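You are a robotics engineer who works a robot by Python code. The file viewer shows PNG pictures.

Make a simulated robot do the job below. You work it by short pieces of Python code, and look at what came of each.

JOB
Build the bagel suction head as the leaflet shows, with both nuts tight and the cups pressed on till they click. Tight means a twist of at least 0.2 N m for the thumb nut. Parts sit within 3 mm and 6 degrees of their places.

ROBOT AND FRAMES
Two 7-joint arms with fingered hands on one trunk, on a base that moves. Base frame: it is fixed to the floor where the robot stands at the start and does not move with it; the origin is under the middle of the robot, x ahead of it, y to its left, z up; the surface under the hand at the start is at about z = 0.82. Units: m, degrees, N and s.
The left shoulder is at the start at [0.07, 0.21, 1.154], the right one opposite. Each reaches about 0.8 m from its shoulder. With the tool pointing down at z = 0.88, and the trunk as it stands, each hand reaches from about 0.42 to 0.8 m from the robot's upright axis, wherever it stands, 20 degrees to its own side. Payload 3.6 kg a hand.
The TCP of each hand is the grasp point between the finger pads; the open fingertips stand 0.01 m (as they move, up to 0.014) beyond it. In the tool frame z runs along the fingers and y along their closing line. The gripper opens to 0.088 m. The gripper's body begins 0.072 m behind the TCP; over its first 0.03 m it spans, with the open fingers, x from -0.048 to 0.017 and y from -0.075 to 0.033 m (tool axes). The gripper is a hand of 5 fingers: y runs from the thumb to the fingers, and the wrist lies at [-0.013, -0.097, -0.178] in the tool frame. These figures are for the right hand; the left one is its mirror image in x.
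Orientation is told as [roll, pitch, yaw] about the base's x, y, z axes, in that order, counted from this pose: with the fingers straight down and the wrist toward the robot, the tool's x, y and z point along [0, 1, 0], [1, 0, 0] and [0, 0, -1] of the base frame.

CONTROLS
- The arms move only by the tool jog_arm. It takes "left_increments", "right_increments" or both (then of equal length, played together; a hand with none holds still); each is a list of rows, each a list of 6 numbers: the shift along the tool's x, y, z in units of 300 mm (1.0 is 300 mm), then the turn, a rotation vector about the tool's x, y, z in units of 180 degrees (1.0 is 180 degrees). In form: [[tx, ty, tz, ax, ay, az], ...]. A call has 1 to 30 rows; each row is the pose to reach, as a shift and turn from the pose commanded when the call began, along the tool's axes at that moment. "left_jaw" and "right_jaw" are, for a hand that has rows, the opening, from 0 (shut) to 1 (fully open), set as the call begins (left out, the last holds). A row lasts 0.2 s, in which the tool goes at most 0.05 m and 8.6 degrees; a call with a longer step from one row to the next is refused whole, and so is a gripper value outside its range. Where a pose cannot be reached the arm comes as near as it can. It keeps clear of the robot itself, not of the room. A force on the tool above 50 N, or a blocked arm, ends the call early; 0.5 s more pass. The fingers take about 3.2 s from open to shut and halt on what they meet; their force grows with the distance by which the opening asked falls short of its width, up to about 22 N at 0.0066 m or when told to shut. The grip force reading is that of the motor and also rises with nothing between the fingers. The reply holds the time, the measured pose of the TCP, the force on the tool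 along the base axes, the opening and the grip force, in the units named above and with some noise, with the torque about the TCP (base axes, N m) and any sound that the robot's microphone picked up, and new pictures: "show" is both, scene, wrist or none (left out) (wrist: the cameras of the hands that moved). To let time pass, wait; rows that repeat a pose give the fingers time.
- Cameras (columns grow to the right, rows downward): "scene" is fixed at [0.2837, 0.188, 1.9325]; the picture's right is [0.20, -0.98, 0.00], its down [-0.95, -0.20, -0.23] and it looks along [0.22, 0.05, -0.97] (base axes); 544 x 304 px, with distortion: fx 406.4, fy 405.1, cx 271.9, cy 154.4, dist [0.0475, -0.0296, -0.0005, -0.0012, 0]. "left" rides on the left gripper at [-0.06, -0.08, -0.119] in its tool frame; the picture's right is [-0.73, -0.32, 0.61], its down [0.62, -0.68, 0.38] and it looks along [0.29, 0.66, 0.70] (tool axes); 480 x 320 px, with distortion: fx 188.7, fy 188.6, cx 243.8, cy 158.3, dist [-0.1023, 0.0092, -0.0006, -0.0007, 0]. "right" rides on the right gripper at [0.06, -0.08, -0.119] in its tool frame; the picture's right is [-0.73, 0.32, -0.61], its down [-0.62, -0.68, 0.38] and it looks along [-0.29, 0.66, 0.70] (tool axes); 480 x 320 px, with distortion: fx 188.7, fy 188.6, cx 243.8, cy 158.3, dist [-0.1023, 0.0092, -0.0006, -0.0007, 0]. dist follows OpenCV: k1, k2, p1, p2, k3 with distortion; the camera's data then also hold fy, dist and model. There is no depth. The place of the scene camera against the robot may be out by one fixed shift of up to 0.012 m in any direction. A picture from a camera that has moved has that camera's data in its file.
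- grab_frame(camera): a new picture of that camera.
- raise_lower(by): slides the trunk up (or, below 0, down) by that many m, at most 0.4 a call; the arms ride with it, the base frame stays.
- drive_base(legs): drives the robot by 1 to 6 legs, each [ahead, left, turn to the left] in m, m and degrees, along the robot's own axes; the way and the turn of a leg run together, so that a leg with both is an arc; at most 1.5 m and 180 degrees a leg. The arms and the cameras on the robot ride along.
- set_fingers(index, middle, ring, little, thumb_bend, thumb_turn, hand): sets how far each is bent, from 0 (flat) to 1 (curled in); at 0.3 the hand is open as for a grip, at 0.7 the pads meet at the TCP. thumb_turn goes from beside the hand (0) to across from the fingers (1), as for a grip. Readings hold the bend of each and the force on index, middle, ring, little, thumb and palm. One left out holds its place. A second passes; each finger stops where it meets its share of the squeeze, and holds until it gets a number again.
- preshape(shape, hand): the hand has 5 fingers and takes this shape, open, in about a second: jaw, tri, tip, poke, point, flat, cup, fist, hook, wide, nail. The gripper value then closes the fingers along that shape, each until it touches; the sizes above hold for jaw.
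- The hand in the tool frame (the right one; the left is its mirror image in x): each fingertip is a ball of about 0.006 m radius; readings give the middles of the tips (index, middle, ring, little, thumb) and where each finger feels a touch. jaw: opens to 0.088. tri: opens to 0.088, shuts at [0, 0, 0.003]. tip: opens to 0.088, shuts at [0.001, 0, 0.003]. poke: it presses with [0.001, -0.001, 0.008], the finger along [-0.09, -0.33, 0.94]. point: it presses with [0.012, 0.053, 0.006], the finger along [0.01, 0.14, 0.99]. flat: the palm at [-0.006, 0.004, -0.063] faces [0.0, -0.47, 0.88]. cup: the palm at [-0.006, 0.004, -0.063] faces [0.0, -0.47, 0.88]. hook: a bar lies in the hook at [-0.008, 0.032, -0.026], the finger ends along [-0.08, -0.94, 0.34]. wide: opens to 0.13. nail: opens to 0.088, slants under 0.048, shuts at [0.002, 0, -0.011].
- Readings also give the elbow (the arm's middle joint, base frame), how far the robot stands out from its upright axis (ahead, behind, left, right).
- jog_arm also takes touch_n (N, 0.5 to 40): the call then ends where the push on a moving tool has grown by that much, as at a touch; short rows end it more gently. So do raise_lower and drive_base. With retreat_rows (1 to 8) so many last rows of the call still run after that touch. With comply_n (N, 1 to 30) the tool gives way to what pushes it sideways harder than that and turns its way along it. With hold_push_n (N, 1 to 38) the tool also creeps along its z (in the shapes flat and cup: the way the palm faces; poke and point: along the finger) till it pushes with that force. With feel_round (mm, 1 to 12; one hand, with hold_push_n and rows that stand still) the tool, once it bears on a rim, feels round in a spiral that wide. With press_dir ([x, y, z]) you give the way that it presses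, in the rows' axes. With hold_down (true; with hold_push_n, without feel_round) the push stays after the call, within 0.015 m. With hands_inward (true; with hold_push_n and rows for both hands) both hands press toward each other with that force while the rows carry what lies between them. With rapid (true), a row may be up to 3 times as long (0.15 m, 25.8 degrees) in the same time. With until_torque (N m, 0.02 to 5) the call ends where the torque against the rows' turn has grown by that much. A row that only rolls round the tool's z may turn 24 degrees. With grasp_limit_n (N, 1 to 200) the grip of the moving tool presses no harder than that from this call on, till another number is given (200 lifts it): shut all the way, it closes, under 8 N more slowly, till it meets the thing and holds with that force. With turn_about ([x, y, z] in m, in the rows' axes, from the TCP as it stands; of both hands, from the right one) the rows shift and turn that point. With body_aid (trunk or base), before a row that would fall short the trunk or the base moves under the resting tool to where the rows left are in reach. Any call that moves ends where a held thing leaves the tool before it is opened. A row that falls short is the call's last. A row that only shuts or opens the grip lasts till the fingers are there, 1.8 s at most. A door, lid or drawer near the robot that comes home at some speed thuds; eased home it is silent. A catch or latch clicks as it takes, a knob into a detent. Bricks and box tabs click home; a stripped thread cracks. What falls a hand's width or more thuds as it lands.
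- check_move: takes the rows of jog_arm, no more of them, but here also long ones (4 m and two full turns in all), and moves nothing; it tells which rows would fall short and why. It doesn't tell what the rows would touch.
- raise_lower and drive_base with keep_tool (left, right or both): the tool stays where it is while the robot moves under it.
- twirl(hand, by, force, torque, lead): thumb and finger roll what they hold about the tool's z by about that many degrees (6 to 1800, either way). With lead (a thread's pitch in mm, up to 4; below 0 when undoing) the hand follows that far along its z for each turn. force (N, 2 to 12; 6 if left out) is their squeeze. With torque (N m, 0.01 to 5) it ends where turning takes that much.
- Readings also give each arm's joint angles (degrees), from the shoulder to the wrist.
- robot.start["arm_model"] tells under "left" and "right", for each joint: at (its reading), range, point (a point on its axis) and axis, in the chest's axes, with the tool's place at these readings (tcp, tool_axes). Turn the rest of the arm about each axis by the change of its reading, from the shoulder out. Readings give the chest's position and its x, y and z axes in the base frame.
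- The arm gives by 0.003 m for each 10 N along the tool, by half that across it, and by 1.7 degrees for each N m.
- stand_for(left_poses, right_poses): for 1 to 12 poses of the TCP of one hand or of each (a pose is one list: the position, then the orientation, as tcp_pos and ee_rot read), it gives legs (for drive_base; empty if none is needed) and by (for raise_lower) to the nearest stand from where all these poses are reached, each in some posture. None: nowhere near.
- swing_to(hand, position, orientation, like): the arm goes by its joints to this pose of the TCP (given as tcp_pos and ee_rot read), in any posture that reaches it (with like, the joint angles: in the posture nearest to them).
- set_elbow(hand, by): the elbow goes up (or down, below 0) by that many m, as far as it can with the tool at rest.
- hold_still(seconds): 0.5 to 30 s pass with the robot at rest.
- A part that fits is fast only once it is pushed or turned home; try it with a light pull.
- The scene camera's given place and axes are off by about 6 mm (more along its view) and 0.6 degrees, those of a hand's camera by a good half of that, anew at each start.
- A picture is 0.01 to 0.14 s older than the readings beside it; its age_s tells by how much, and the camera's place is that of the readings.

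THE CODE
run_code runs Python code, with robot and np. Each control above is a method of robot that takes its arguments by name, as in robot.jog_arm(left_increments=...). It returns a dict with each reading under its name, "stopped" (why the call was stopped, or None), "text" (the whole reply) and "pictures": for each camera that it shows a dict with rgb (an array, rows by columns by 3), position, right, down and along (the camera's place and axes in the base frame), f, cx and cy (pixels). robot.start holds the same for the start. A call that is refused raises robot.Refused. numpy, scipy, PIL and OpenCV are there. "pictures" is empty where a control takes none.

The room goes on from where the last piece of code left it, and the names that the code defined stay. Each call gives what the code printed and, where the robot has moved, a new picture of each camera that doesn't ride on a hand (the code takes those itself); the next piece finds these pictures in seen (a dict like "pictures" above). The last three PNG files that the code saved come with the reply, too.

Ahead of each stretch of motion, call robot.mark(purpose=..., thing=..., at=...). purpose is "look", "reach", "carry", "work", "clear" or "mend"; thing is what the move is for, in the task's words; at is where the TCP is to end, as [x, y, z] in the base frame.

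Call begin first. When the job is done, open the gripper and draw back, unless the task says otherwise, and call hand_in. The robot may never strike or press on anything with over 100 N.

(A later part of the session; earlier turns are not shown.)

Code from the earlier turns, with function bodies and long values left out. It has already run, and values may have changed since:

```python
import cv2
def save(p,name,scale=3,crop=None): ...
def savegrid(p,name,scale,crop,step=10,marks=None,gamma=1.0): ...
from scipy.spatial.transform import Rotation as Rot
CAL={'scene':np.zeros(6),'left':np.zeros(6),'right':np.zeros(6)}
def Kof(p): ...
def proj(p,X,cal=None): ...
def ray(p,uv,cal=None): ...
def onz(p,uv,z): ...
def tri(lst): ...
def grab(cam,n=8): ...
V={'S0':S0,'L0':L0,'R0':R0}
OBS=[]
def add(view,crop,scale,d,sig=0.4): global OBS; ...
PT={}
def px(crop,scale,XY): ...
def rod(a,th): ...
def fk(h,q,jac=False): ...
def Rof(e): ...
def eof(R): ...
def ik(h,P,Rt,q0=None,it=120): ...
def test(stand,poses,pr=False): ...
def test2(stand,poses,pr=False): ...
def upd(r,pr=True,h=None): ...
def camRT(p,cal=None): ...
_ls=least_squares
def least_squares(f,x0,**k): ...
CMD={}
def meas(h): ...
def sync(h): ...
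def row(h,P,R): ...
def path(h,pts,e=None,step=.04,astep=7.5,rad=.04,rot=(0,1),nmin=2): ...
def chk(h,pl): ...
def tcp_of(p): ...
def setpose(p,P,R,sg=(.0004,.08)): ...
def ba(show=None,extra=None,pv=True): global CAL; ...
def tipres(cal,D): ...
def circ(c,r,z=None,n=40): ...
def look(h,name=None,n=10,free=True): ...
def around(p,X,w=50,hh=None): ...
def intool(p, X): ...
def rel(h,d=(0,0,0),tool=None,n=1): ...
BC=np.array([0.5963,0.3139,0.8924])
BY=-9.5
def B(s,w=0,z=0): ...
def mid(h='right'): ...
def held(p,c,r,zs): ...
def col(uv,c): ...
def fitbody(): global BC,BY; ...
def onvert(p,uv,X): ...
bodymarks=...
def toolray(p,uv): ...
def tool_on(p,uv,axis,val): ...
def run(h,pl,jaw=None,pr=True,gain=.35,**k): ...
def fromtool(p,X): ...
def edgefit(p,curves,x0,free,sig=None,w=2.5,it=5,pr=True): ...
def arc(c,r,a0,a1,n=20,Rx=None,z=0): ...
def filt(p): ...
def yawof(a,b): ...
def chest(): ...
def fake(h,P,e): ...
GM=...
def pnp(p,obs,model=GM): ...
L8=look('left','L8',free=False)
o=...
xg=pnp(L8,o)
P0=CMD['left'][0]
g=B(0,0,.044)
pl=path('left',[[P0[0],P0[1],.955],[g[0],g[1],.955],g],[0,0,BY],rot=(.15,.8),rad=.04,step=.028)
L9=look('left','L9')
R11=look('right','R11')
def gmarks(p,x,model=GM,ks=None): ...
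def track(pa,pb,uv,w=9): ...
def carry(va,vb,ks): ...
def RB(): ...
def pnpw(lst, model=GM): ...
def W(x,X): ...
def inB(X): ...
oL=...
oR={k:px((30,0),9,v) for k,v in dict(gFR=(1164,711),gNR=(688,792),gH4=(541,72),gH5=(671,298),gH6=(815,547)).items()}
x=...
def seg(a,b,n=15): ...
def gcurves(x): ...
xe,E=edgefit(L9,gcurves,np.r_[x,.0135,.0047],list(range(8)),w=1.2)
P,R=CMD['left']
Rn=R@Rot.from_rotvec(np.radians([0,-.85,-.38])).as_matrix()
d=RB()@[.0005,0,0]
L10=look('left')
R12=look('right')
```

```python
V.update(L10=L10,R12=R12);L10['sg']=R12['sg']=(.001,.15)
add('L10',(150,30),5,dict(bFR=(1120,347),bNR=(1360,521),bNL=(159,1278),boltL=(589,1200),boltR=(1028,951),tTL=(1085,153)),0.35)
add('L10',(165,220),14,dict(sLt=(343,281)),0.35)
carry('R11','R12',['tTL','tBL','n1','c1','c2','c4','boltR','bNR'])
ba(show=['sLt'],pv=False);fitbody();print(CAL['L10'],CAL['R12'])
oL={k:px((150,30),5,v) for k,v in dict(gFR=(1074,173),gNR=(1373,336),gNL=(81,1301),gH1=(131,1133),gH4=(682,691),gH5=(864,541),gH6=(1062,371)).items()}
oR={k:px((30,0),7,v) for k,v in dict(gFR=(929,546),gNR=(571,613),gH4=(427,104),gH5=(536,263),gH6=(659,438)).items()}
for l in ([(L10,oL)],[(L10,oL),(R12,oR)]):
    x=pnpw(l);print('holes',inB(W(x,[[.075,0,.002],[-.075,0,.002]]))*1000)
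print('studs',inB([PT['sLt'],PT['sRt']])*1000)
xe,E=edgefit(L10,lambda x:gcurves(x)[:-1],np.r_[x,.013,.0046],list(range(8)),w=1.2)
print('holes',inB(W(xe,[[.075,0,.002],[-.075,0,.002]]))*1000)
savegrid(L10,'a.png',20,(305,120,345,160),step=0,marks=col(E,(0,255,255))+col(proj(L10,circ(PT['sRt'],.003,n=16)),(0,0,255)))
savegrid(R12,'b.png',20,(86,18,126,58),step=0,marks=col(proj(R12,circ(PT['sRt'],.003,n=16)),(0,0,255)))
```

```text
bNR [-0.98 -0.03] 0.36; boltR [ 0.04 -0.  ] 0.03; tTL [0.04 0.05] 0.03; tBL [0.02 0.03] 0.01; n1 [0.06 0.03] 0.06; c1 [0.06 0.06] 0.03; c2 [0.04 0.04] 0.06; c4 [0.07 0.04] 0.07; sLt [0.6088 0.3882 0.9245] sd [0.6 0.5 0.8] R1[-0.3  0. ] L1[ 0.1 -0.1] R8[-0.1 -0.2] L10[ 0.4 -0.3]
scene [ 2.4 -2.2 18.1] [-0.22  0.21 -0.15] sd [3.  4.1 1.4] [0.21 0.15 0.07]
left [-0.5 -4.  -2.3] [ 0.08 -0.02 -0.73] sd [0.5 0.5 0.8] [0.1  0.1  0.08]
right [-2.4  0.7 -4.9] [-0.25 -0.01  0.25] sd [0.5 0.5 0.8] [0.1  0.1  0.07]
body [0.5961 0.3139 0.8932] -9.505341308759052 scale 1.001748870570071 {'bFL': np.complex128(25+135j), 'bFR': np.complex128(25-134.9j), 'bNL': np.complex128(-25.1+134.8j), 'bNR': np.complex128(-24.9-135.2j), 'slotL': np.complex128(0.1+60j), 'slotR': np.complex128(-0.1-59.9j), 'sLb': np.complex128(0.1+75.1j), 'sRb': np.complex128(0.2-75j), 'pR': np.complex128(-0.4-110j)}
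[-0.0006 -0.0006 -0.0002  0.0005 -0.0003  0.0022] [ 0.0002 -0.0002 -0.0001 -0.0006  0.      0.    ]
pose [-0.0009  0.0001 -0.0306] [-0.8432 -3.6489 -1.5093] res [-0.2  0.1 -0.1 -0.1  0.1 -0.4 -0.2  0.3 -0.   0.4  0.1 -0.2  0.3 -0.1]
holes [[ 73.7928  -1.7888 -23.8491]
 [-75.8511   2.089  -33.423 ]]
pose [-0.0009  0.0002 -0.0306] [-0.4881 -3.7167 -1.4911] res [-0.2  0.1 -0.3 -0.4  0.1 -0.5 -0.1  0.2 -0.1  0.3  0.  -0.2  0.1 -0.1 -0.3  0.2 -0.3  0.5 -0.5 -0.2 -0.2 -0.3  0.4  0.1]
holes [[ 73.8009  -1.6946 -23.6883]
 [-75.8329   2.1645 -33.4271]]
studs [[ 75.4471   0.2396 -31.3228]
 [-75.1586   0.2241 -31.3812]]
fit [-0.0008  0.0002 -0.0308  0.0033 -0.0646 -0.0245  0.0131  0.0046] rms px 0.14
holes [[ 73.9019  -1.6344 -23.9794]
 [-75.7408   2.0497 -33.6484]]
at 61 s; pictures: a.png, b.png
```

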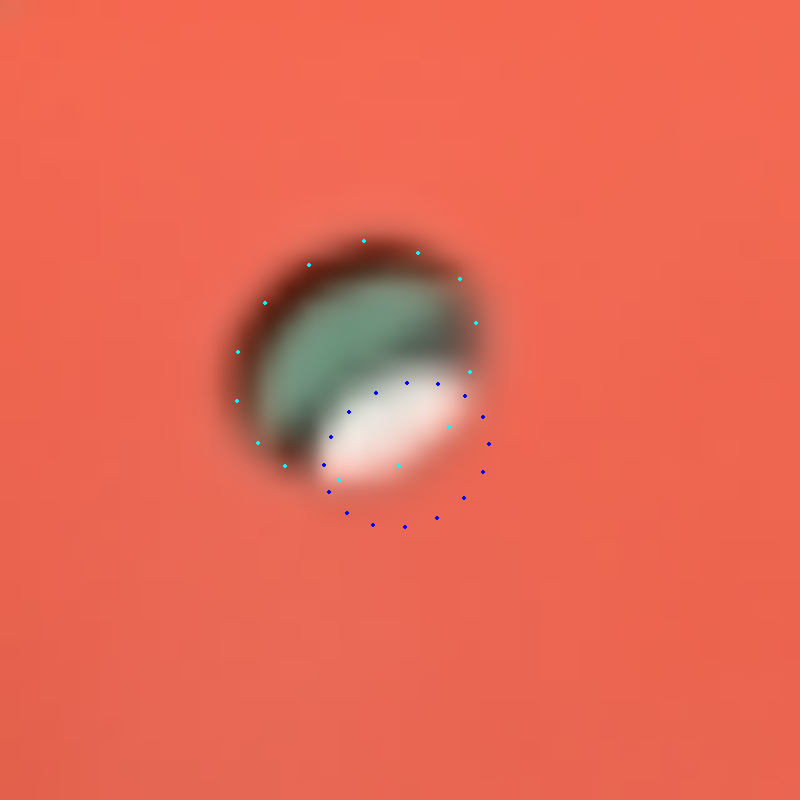

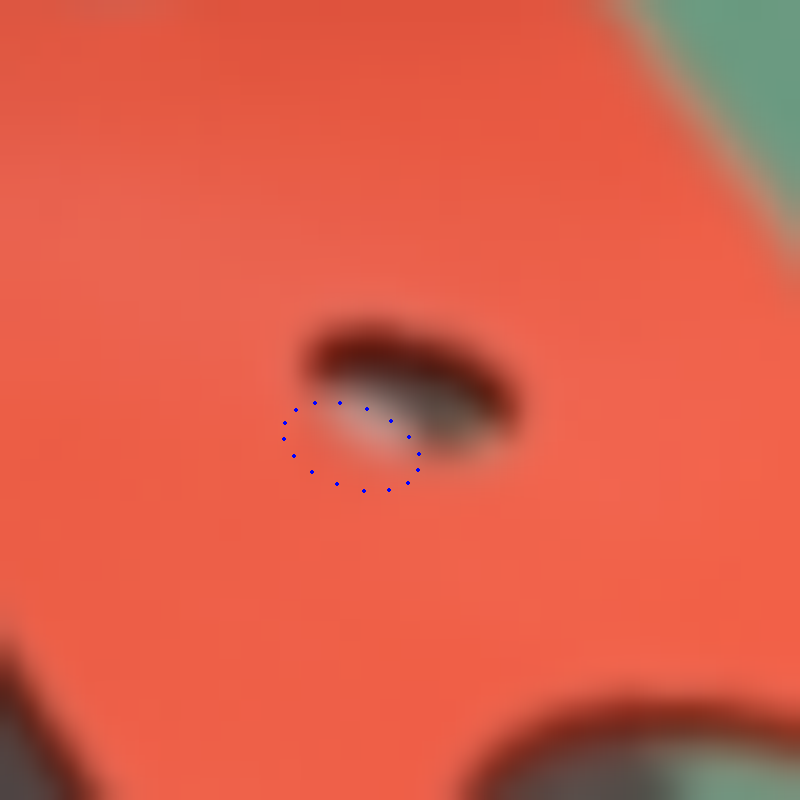

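```python
P,R=CMD['left'];d=RB()@[.0009,0,0]
def rotB(v): return Rot.from_rotvec(RB()@np.radians(v)).as_matrix()
R1_=rotB([0,0,1.4])@R
pl=[(P+d,R1_),(P+d,R1_),(P+d,rotB([0,1.2,0])@R1_),(P+d+[0,0,-.001],rotB([0,2.4,0])@R1_),(P+d+[0,0,-.002],rotB([0,3.5,0])@R1_)]
r=run('left',pl,touch_n=3,gain=0)
L11=look('left');R13=look('right')
savegrid(L11,'a.png',5,(150,30,480,320),step=0)
savegrid(R13,'b.png',7,(30,0,190,135),step=0)
```

```text
t 62.6 stopped: None | left joints allow a turn about the tool's z of: [50.0, -90.0]
  left [0.5961, 0.3161, 0.9253] [2.6, 0.1, -10.4] F [-0.5, 0.4, -0.5] T [-0.03, -0.01, -0.01] w 0.0451 gf 6.3 ff [2.5, 3.2, 0.0, 0.0, 5.7, 0.0] q [107.9, 23.0, -118.1, 119.4, 55.7, -71.8, 104.8]
   err mm [-0.3  0.9  0.5] deg [-0.04  0.05  0.09]
   touch [[-0.0068, 0.0252, 0.0033], [0.0082, 0.0253, 0.0033], None, None, [-0.0005, -0.0256, 0.0017]]
at 63 s; pictures: scene, a.png, b.png
```

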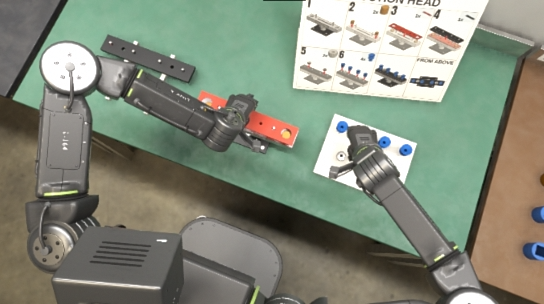

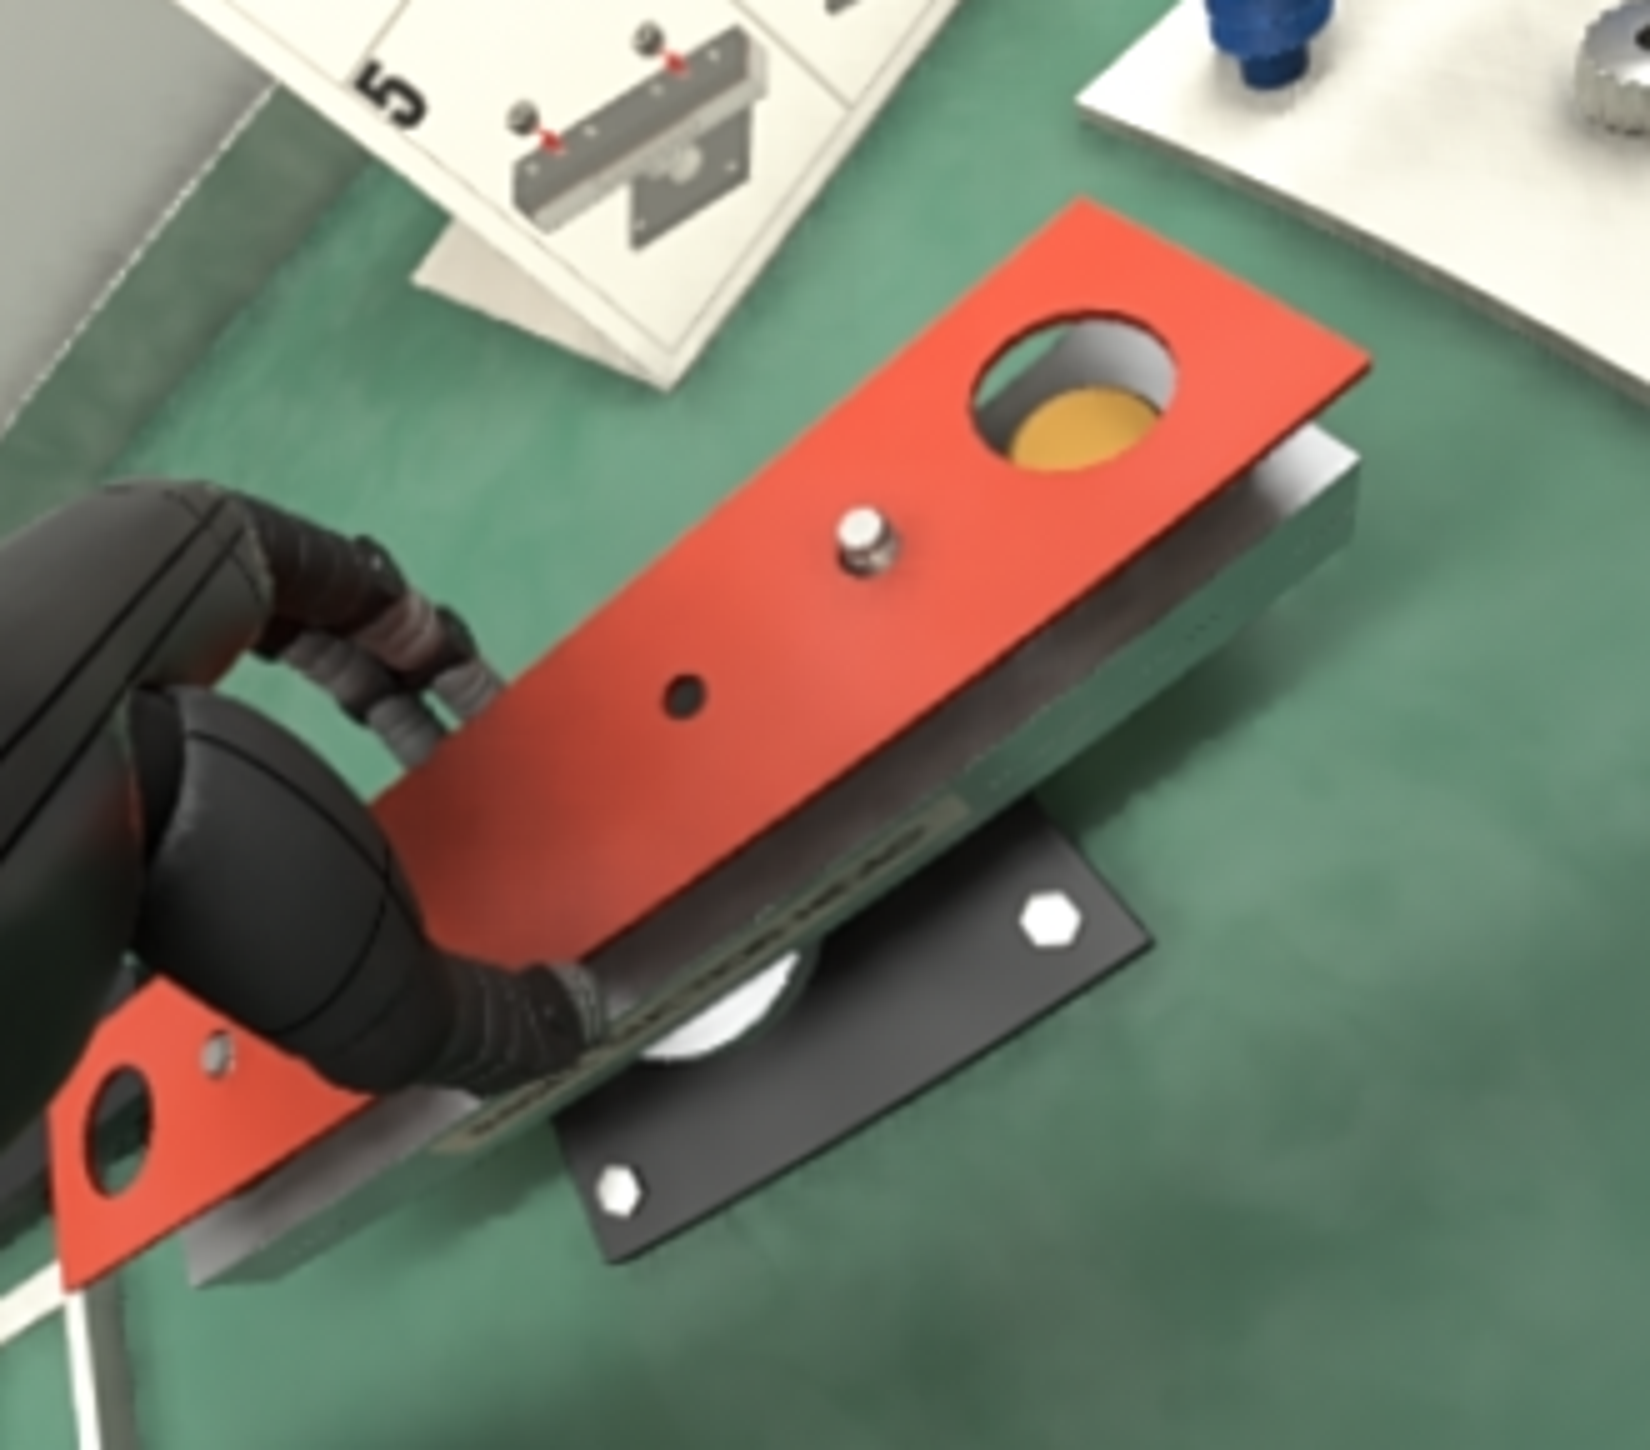

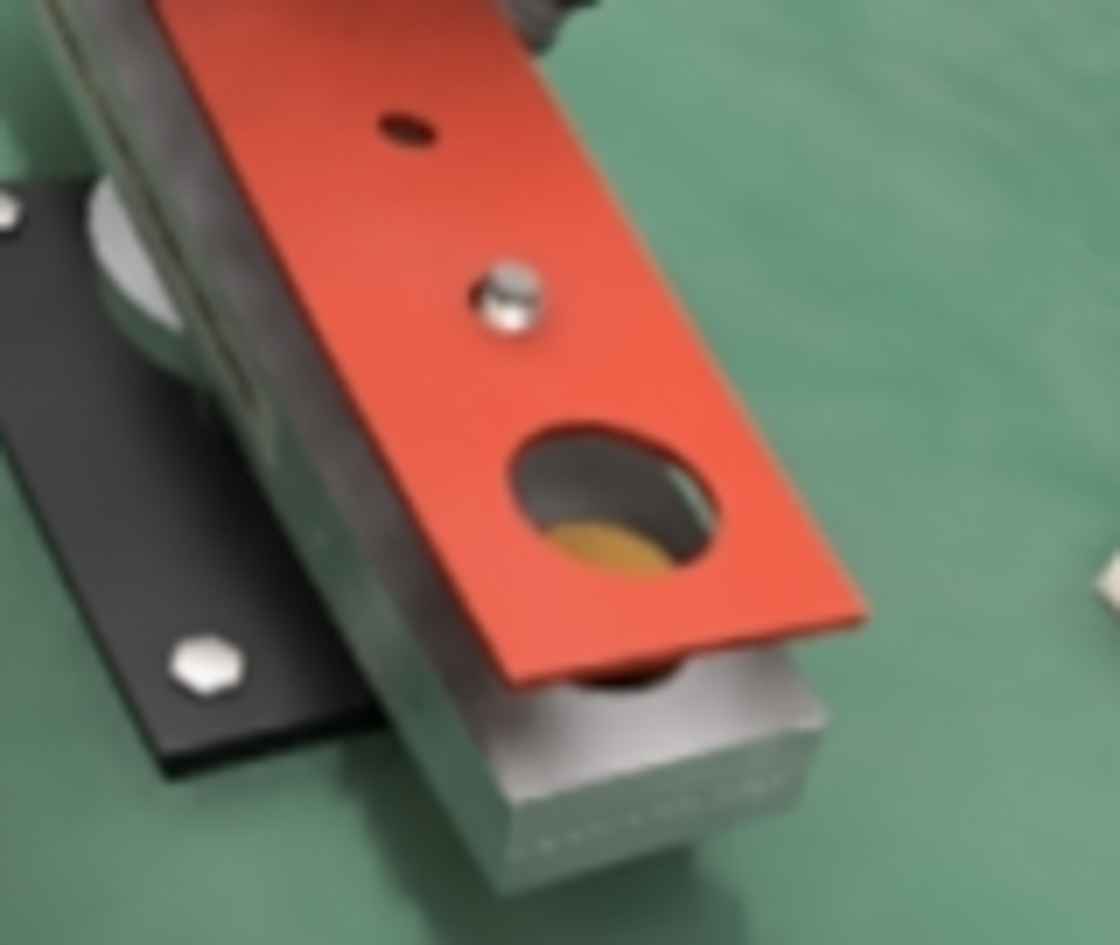

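```python
V.update(L11=L11,R13=R13);L11['sg']=R13['sg']=(.001,.15)
add('L11',(150,30),5,dict(bNR=(1363,457),bNL=(190,1288),boltL=(620,1190),boltR=(1051,918),tTL=(1072,101),sRt=(861,526)),0.35)
carry('R12','R13',['tTL','tBL','n1','c1','c2','c4','boltR'])
ba(show=['sRt'],pv=False);fitbody()
oL={k:px((150,30),5,v) for k,v in dict(gFR=(1082,194),gNR=(1375,361),gNL=(66,1298),gH1=(120,1130),gH4=(685,696),gH6=(1071,390)).items()}
x=pnpw([(L11,oL)])
xe,E=edgefit(L11,lambda x:gcurves(x)[:-2],np.r_[x,.013,.0046],list(range(7)),w=1.2)
print('holes',inB(W(xe,[[.075,0,.002],[-.075,0,.002]]))*1000,np.degrees(xe[3:6]))
P,R=CMD['left'];d=-RB()@np.r_[np.clip(xe[:2]-[.0001,.0002],-.001,.001),0];Rn=rotB([0,-np.degrees(xe[4]),-np.degrees(xe[5])])@R
h=-xe[2]-.0036;print(h,d)
robot.mark(purpose='carry',thing='gasket',at=list(P+d-[0,0,h]))
r=run('left',[(P+d+[0,0,-z],Rn) for z in np.linspace(.003,h+.0005,8)],touch_n=2.5,gain=0)
L12=look('left',free=False);R14=look('right')
savegrid(L12,'a.png',5,(150,30,480,320),step=0)
savegrid(R14,'b.png',7,(30,0,190,135),step=0)
```

```text
boltR [-0.06 -0.03] 0.04; tTL [-0.04 -0.05] 0.03; tBL [-0.03 -0.04] 0.01; n1 [-0.05 -0.03] 0.06; c1 [-0.06 -0.04] 0.03; c2 [-0.02 -0.04] 0.05; c4 [-0.05 -0.02] 0.05; sRt [0.5839 0.2396 0.9247] sd [0.5 0.4 0.8] R1[-0.  -0.4] R8[0.2 0.4] R9[ 0.  -0.1] R10[ 0.3 -0.1] L11[0.  0.3]
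scene [ 2.2 -2.5 18.1] [-0.23  0.22 -0.15] sd [3.  4.1 1.4] [0.21 0.15 0.07]
left [-0.5 -4.  -2.3] [ 0.09 -0.   -0.76] sd [0.5 0.5 0.8] [0.1  0.1  0.08]
right [-2.3  0.7 -4.9] [-0.26 -0.02  0.24] sd [0.5 0.5 0.7] [0.1  0.1  0.07]
body [0.5961 0.3139 0.8933] -9.503580628816998 scale 1.0015019045933506 {'bFL': np.complex128(25+135j), 'bFR': np.complex128(25-134.9j), 'bNL': np.complex128(-25.2+134.9j), 'bNR': np.complex128(-24.9-135.2j), 'slotL': np.complex128(0.1+60j), 'slotR': np.complex128(-0-59.9j), 'sLb': np.complex128(0.1+75.1j), 'sRb': np.complex128(0.3-75.1j), 'pR': np.complex128(-0.4-110j)}
pose [ 0.0006 -0.0003 -0.0284] [-0.8277  1.1992  0.3784] res [ 0.1  0.1 -0.1  0.   0.1 -0.3 -0.3  0.2  0.3  0.4 -0.1 -0.4]
fit [ 0.0012 -0.0003 -0.029   0.0088  0.0165  0.01    0.0131  0.0046] rms px 0.14
holes [[ 76.2214   0.3854 -28.2284]
 [-73.7507  -1.1191 -25.7548]] [0.503  0.9474 0.5706]
0.02539126110011228 [ 0.0004 -0.0011  0.    ]
t 65.0 stopped: stopped in row 8 (left hand): the force on the tool changed by as much as was asked; the commanded pose now lies on the row's line, as far along as the tool got | left joints allow a turn about the tool's z of: [60.0, -100.0] ; stopped in row 8 (left hand): the force on the tool changed by as much as was asked; the commanded pose now lies on the row's line, as far along as the tool got
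  left [0.5963, 0.3134, 0.9] [1.7, 0.3, -10.0] F [-1.7, 0.6, -0.3] T [0.01, 0.01, -0.03] w 0.046 gf 6.1 ff [2.1, 2.5, 0.0, 0.0, 6.3, 0.0] q [104.3, 22.6, -119.1, 118.2, 51.9, -71.0, 106.7]
   touch [[-0.0066, 0.0247, 0.0038], [0.0074, 0.024, 0.0034], None, None, [0.0002, -0.0262, 0.0041]]
at 65 s; pictures: scene, a.png, b.png
```

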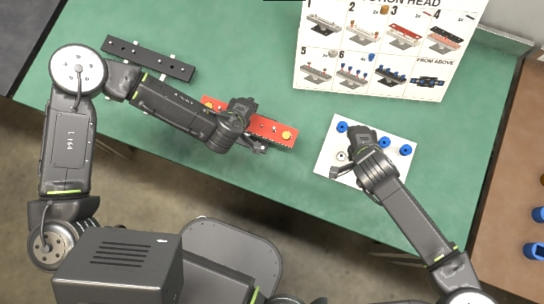

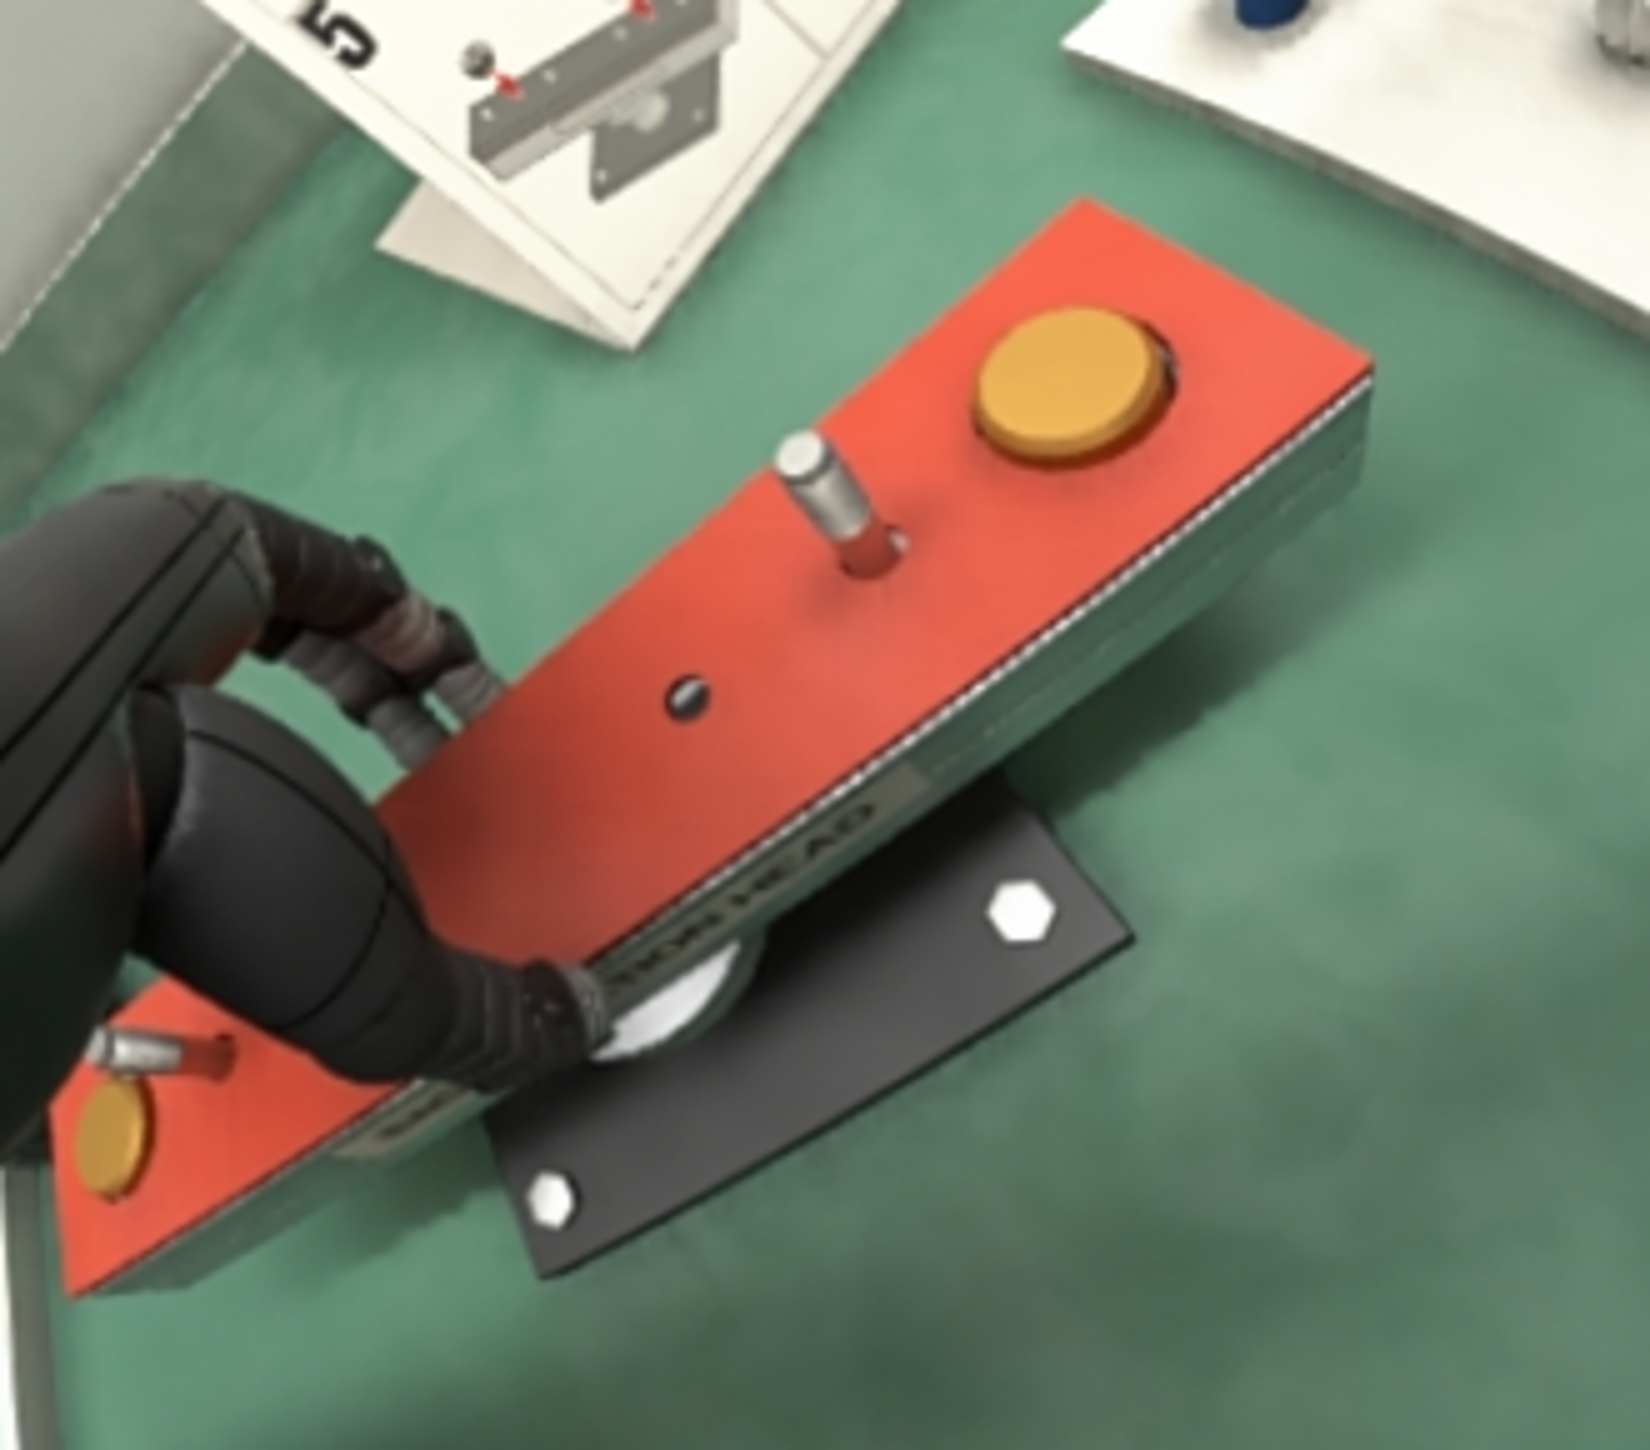

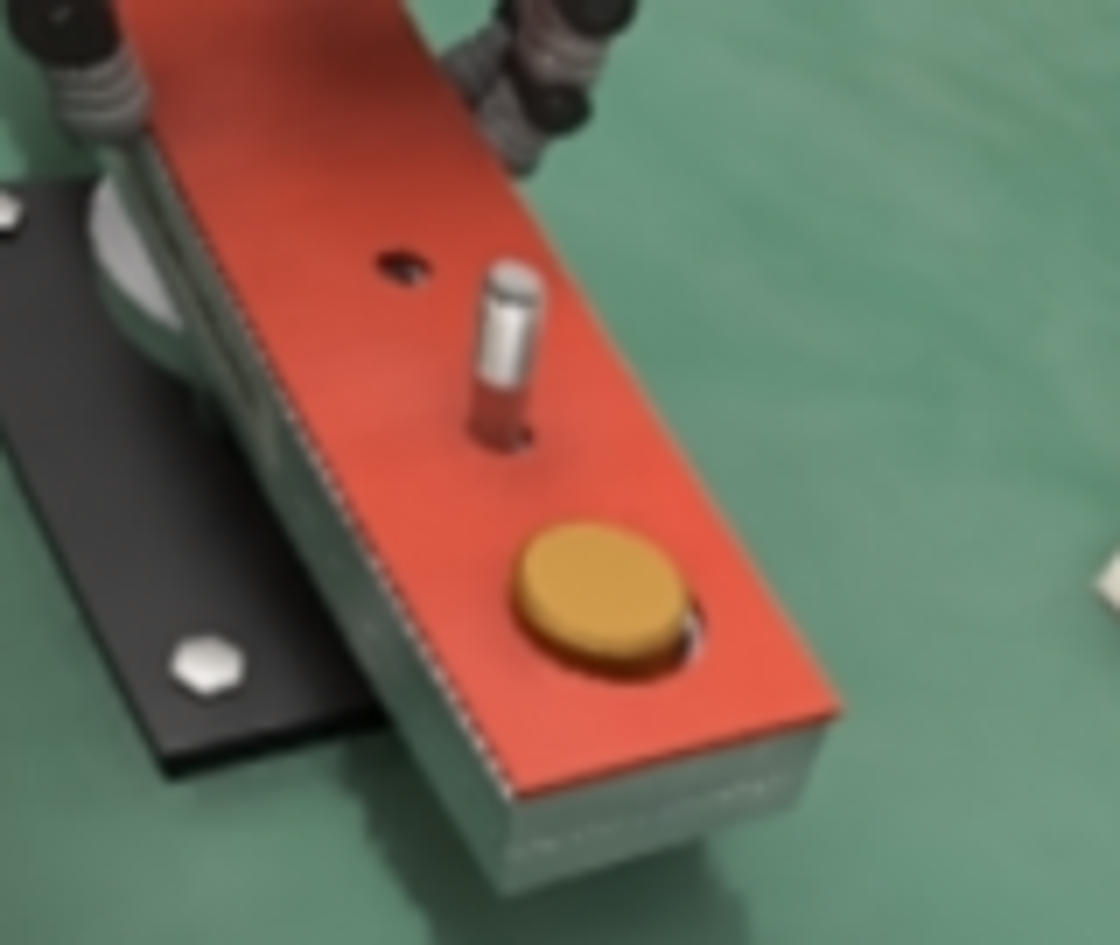

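```python
P0=CMD['left'][0]
robot.mark(purpose='clear',thing='gasket',at=list(P0))
r=run('left',rel('left')*2,jaw=.064/.088)
KC=(PT['kH1']+PT['kH2'])/2;KY=(yawof('kH1','kH2')+yawof('kN2','kN4'))/2;print(KC,KY)
robot.mark(purpose='reach',thing='cup plate',at=list(KC-[0,0,.003]))
pl=path('left',[[P0[0],P0[1],.965],[.66,.50,.965],KC+[0,0,.09],KC+[0,0,.035]],[0,0,KY],rot=(.12,.8),rad=.03,step=.045)
r=run('left',pl+[pl[-1]])
L13=look('left','L13');L13['sg']=(.001,.15);R15=look('right');S3=grab('scene')
savegrid(L13,'a.png',5,(150,30,480,320),step=0,marks=proj(L13,[PT[k] for k in PT if k[0] in 'kr']))
savegrid(R15,'b.png',7,(30,0,190,135),step=0)
savegrid(S3,'c.png',10,(190,85,305,160),step=0)
```

```text
t 66.7 stopped: None | left joints allow a turn about the tool's z of: [60.0, -100.0]
  left [0.5968, 0.3133, 0.9] [1.7, 0.3, -10.0] F [-0.5, -0.3, 0.3] T [-0.01, -0.02, 0.0] w 0.0657 gf 0.0 ff [0.1, 0.0, 0.0, 0.0, 0.0, 0.0] q [104.3, 22.6, -119.1, 118.2, 51.8, -71.0, 106.8]
   err mm [ 0.5 -0.1  0. ] deg [ 0.04  0.25 -0.08]
   meanF [-0.26, -0.01, 0.25]
[0.7353 0.6354 0.8469] -9.404012285492778
t 70.7 stopped: None | left joints allow a turn about the tool's z of: [10.0, -100.0]
  left [0.7361, 0.6369, 0.8829] [0.1, 0.3, -9.3] F [1.0, -0.8, -0.2] T [-0.01, 0.0, 0.01] w 0.0657 gf 0.1 ff [0.0, 0.0, 0.1, 0.1, 0.1, 0.1] q [103.4, 67.9, -123.7, 97.2, 65.2, -37.8, 44.7]
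   err mm [0.8 1.5 1. ] deg [0.15 0.28 0.1 ]
at 71 s; pictures: scene, a.png, b.png, c.png
```

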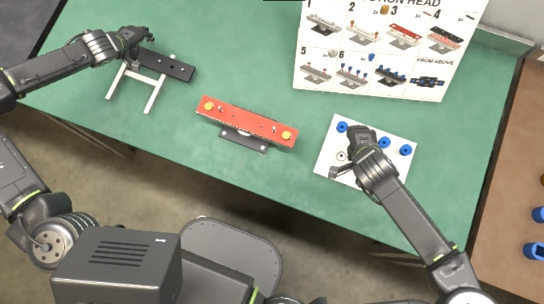

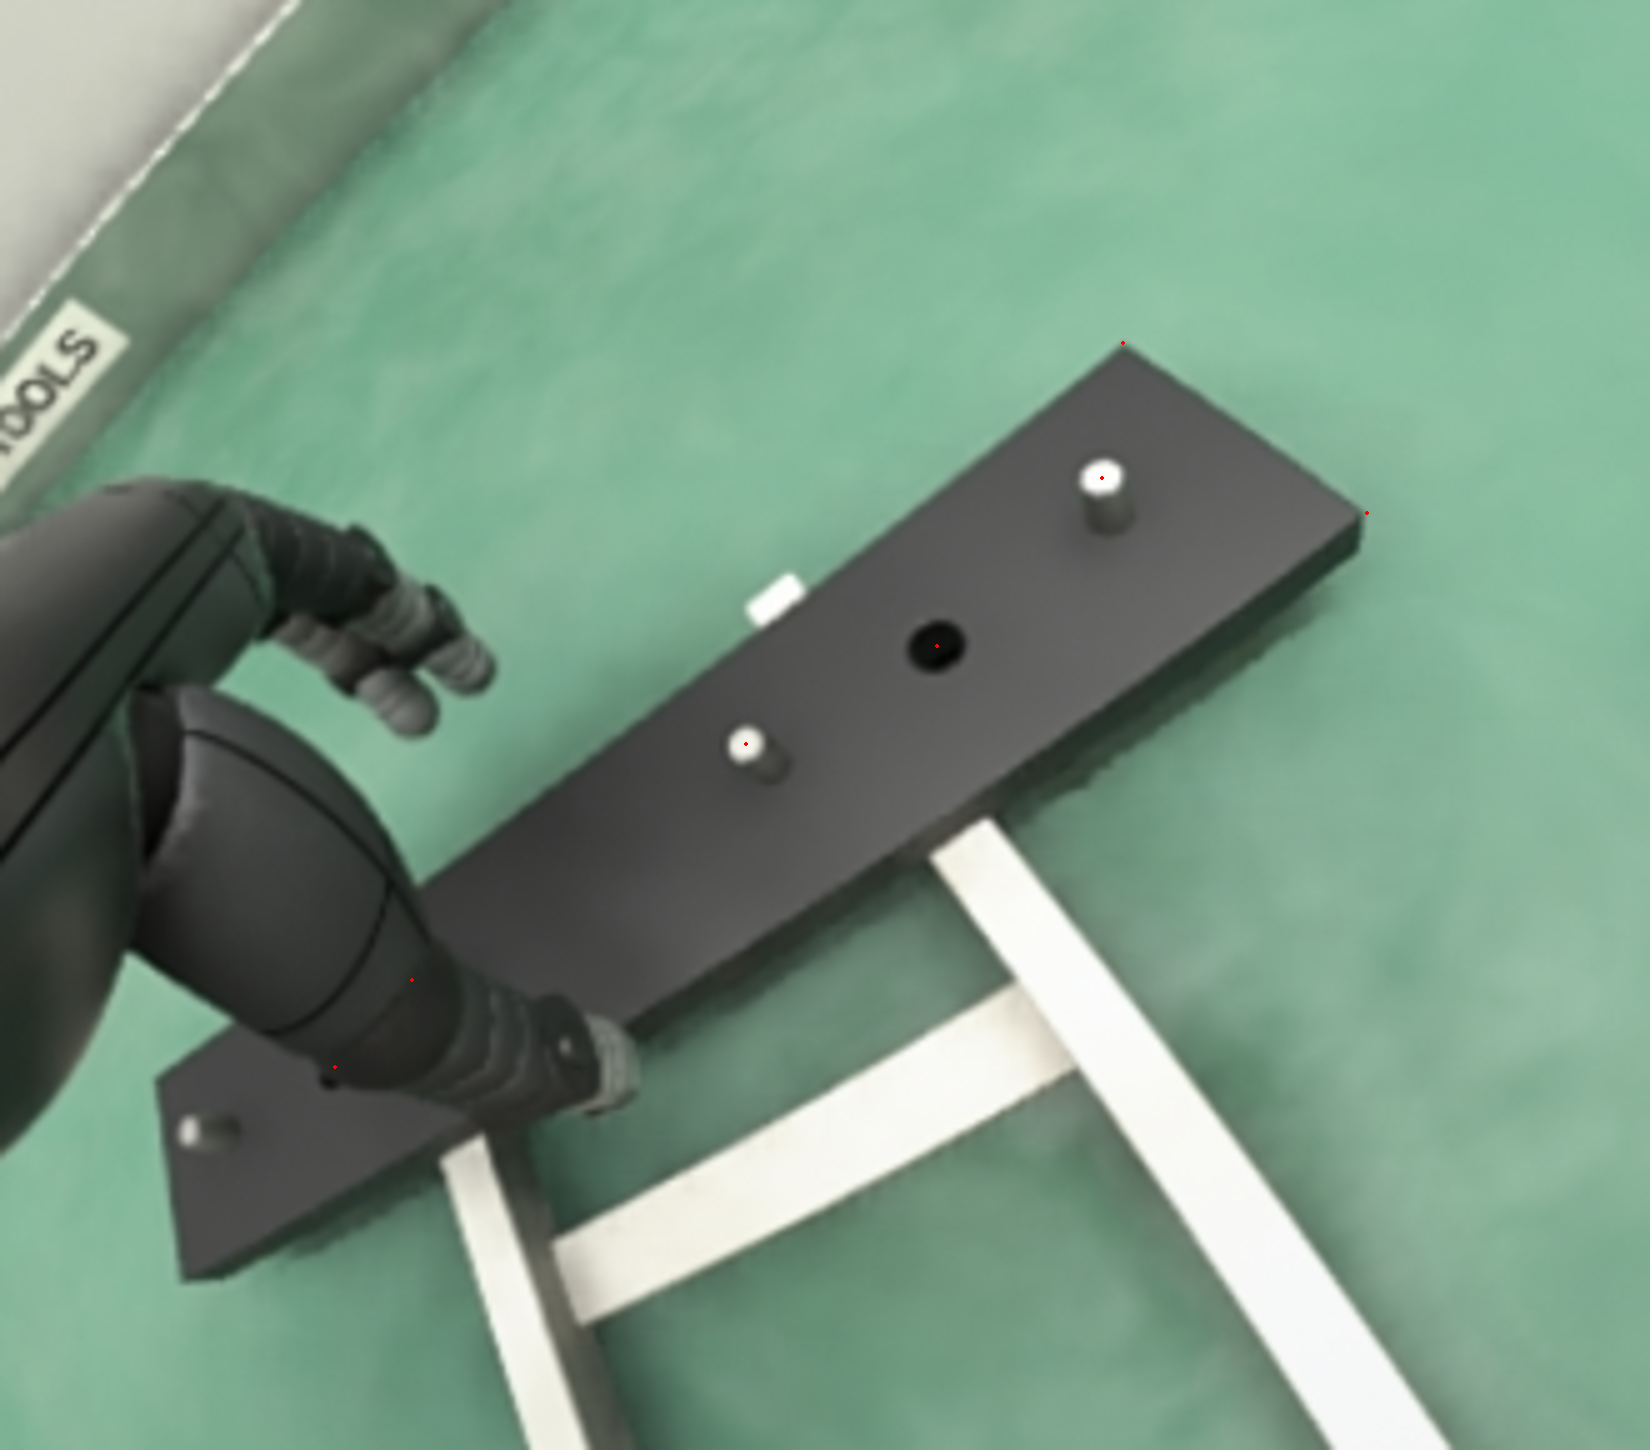

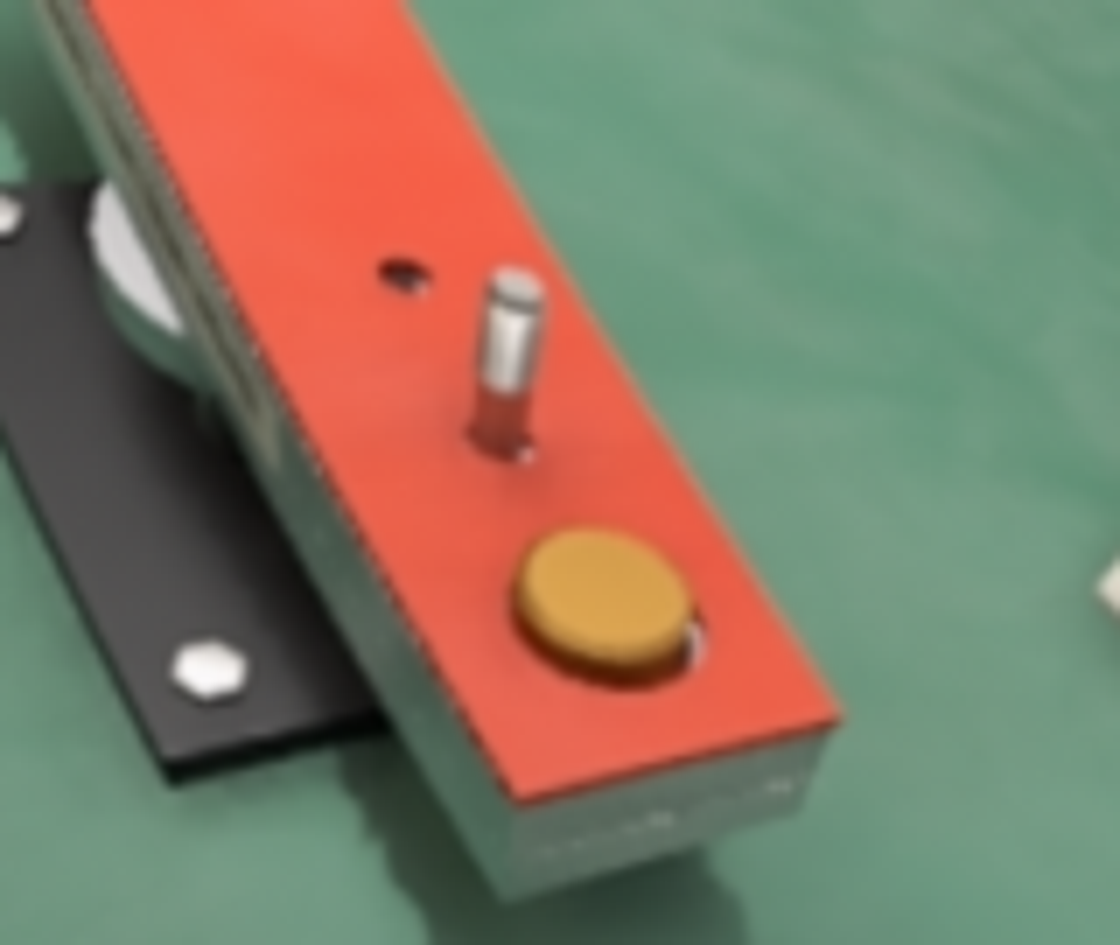

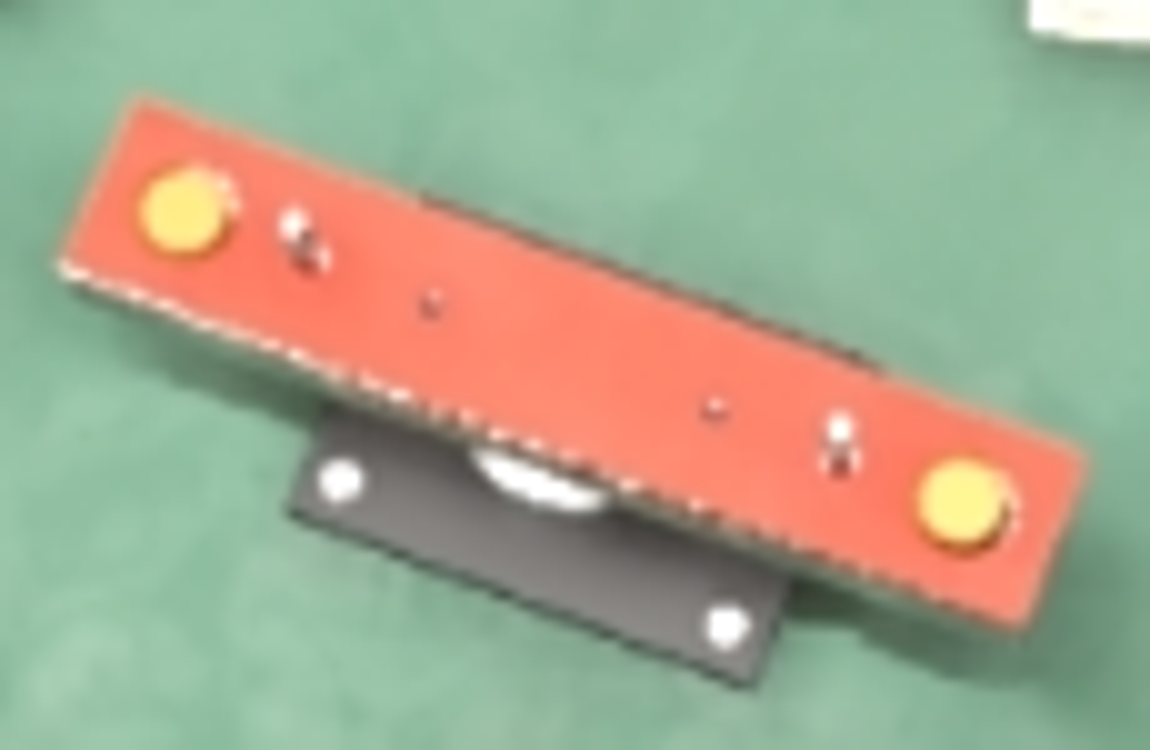

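```python
KM=dict(kFR=(-.135,.025),kNR=(-.135,-.025),kNL=(.135,-.025),kFL=(.135,.025),kH1=(.075,0),kH2=(-.075,0),kN1=(.11,0,-.0112),kN2=(.04,0,-.0112),kN3=(-.04,0,-.0112),kN4=(-.11,0,-.0112))
o={k:px((150,30),5,v) for k,v in dict(kFR=(1123,343),kNR=(1364,513),kNL=(182,1283),kFL=(154,1078),kH2=(936,646),kN1=(189,1131),kN3=(746,744),kN4=(1101,477)).items()}
x=pnp(L13,o,KM)
print('thickness',onvert(L13,px((150,30),5,[(182,1283),(222,1281)]),fromtool(L13,Rot.from_rotvec(x[3:]).apply([.135,-.025,0])+x[:3])))
P,R=CMD['left'];tgt=P+R@(x[:3]+[-.0002,0,.003]);Rn=R@Rot.from_rotvec([0,0,x[5]]).as_matrix()
r=run('left',path('left',[[tgt[0],tgt[1],tgt[2]+.02],tgt],Rn,step=.014),jaw=.060/.088)
r=run('left',rel('left')*5,jaw=.034/.088,grasp_limit_n=16,gain=0);print(r['left_fingertips'])
L14=look('left',free=False)
savegrid(L14,'a.png',5,(150,30,480,320),step=0)
```

```text
pose [-0.0008 -0.      0.0358] [ 0.183  -0.1209  0.0834] res [-0.  -0.2  0.  -0.4 -0.4  0.1 -0.2 -0.1 -0.2 -0.1  0.6 -0.1  0.2  0.2  0.   0.6]
thickness [[0.7334 0.773  0.8461]
 [0.7331 0.7732 0.8344]]
t 71.9 stopped: None | left joints allow a turn about the tool's z of: [10.0, -110.0]
  left [0.7361, 0.6347, 0.8435] [0.1, 0.3, -9.4] F [0.0, -0.2, 0.0] T [0.02, 0.05, -0.02] w 0.0619 gf 0.1 ff [0.0, 0.0, 0.1, 0.1, 0.1, 0.0] q [97.4, 66.0, -123.6, 94.7, 59.9, -33.3, 49.5]
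   err mm [ 0.7 -0.3  0.1] deg [0.15 0.28 0.09]
t 73.8 stopped: None | left joints allow a turn about the tool's z of: [10.0, -110.0]
  left [0.736, 0.6349, 0.8431] [0.1, 0.2, -9.3] F [0.1, 0.4, 0.3] T [-0.03, 0.03, 0.05] w 0.0418 gf 15.9 ff [7.2, 8.3, 0.0, 0.0, 15.8, 0.0] q [97.3, 66.0, -123.6, 94.7, 59.8, -33.3, 49.6]
   err mm [ 0.4  0.  -0.3] deg [0.13 0.18 0.19]
   touch [[-0.0077, 0.0232, 0.0027], [0.0068, 0.0231, 0.0032], None, None, [-0.0002, -0.0273, 0.0018]]
   meanF [0.08, -0.12, 0.03]
[[-0.0072, 0.0269, 0.0026], [0.0073, 0.0269, 0.0027], [0.021, -0.0062, -0.052], [0.0307, -0.0062, -0.0578], [-0.0001, -0.0299, 0.0029]]
at 74 s; pictures: scene, a.png
```

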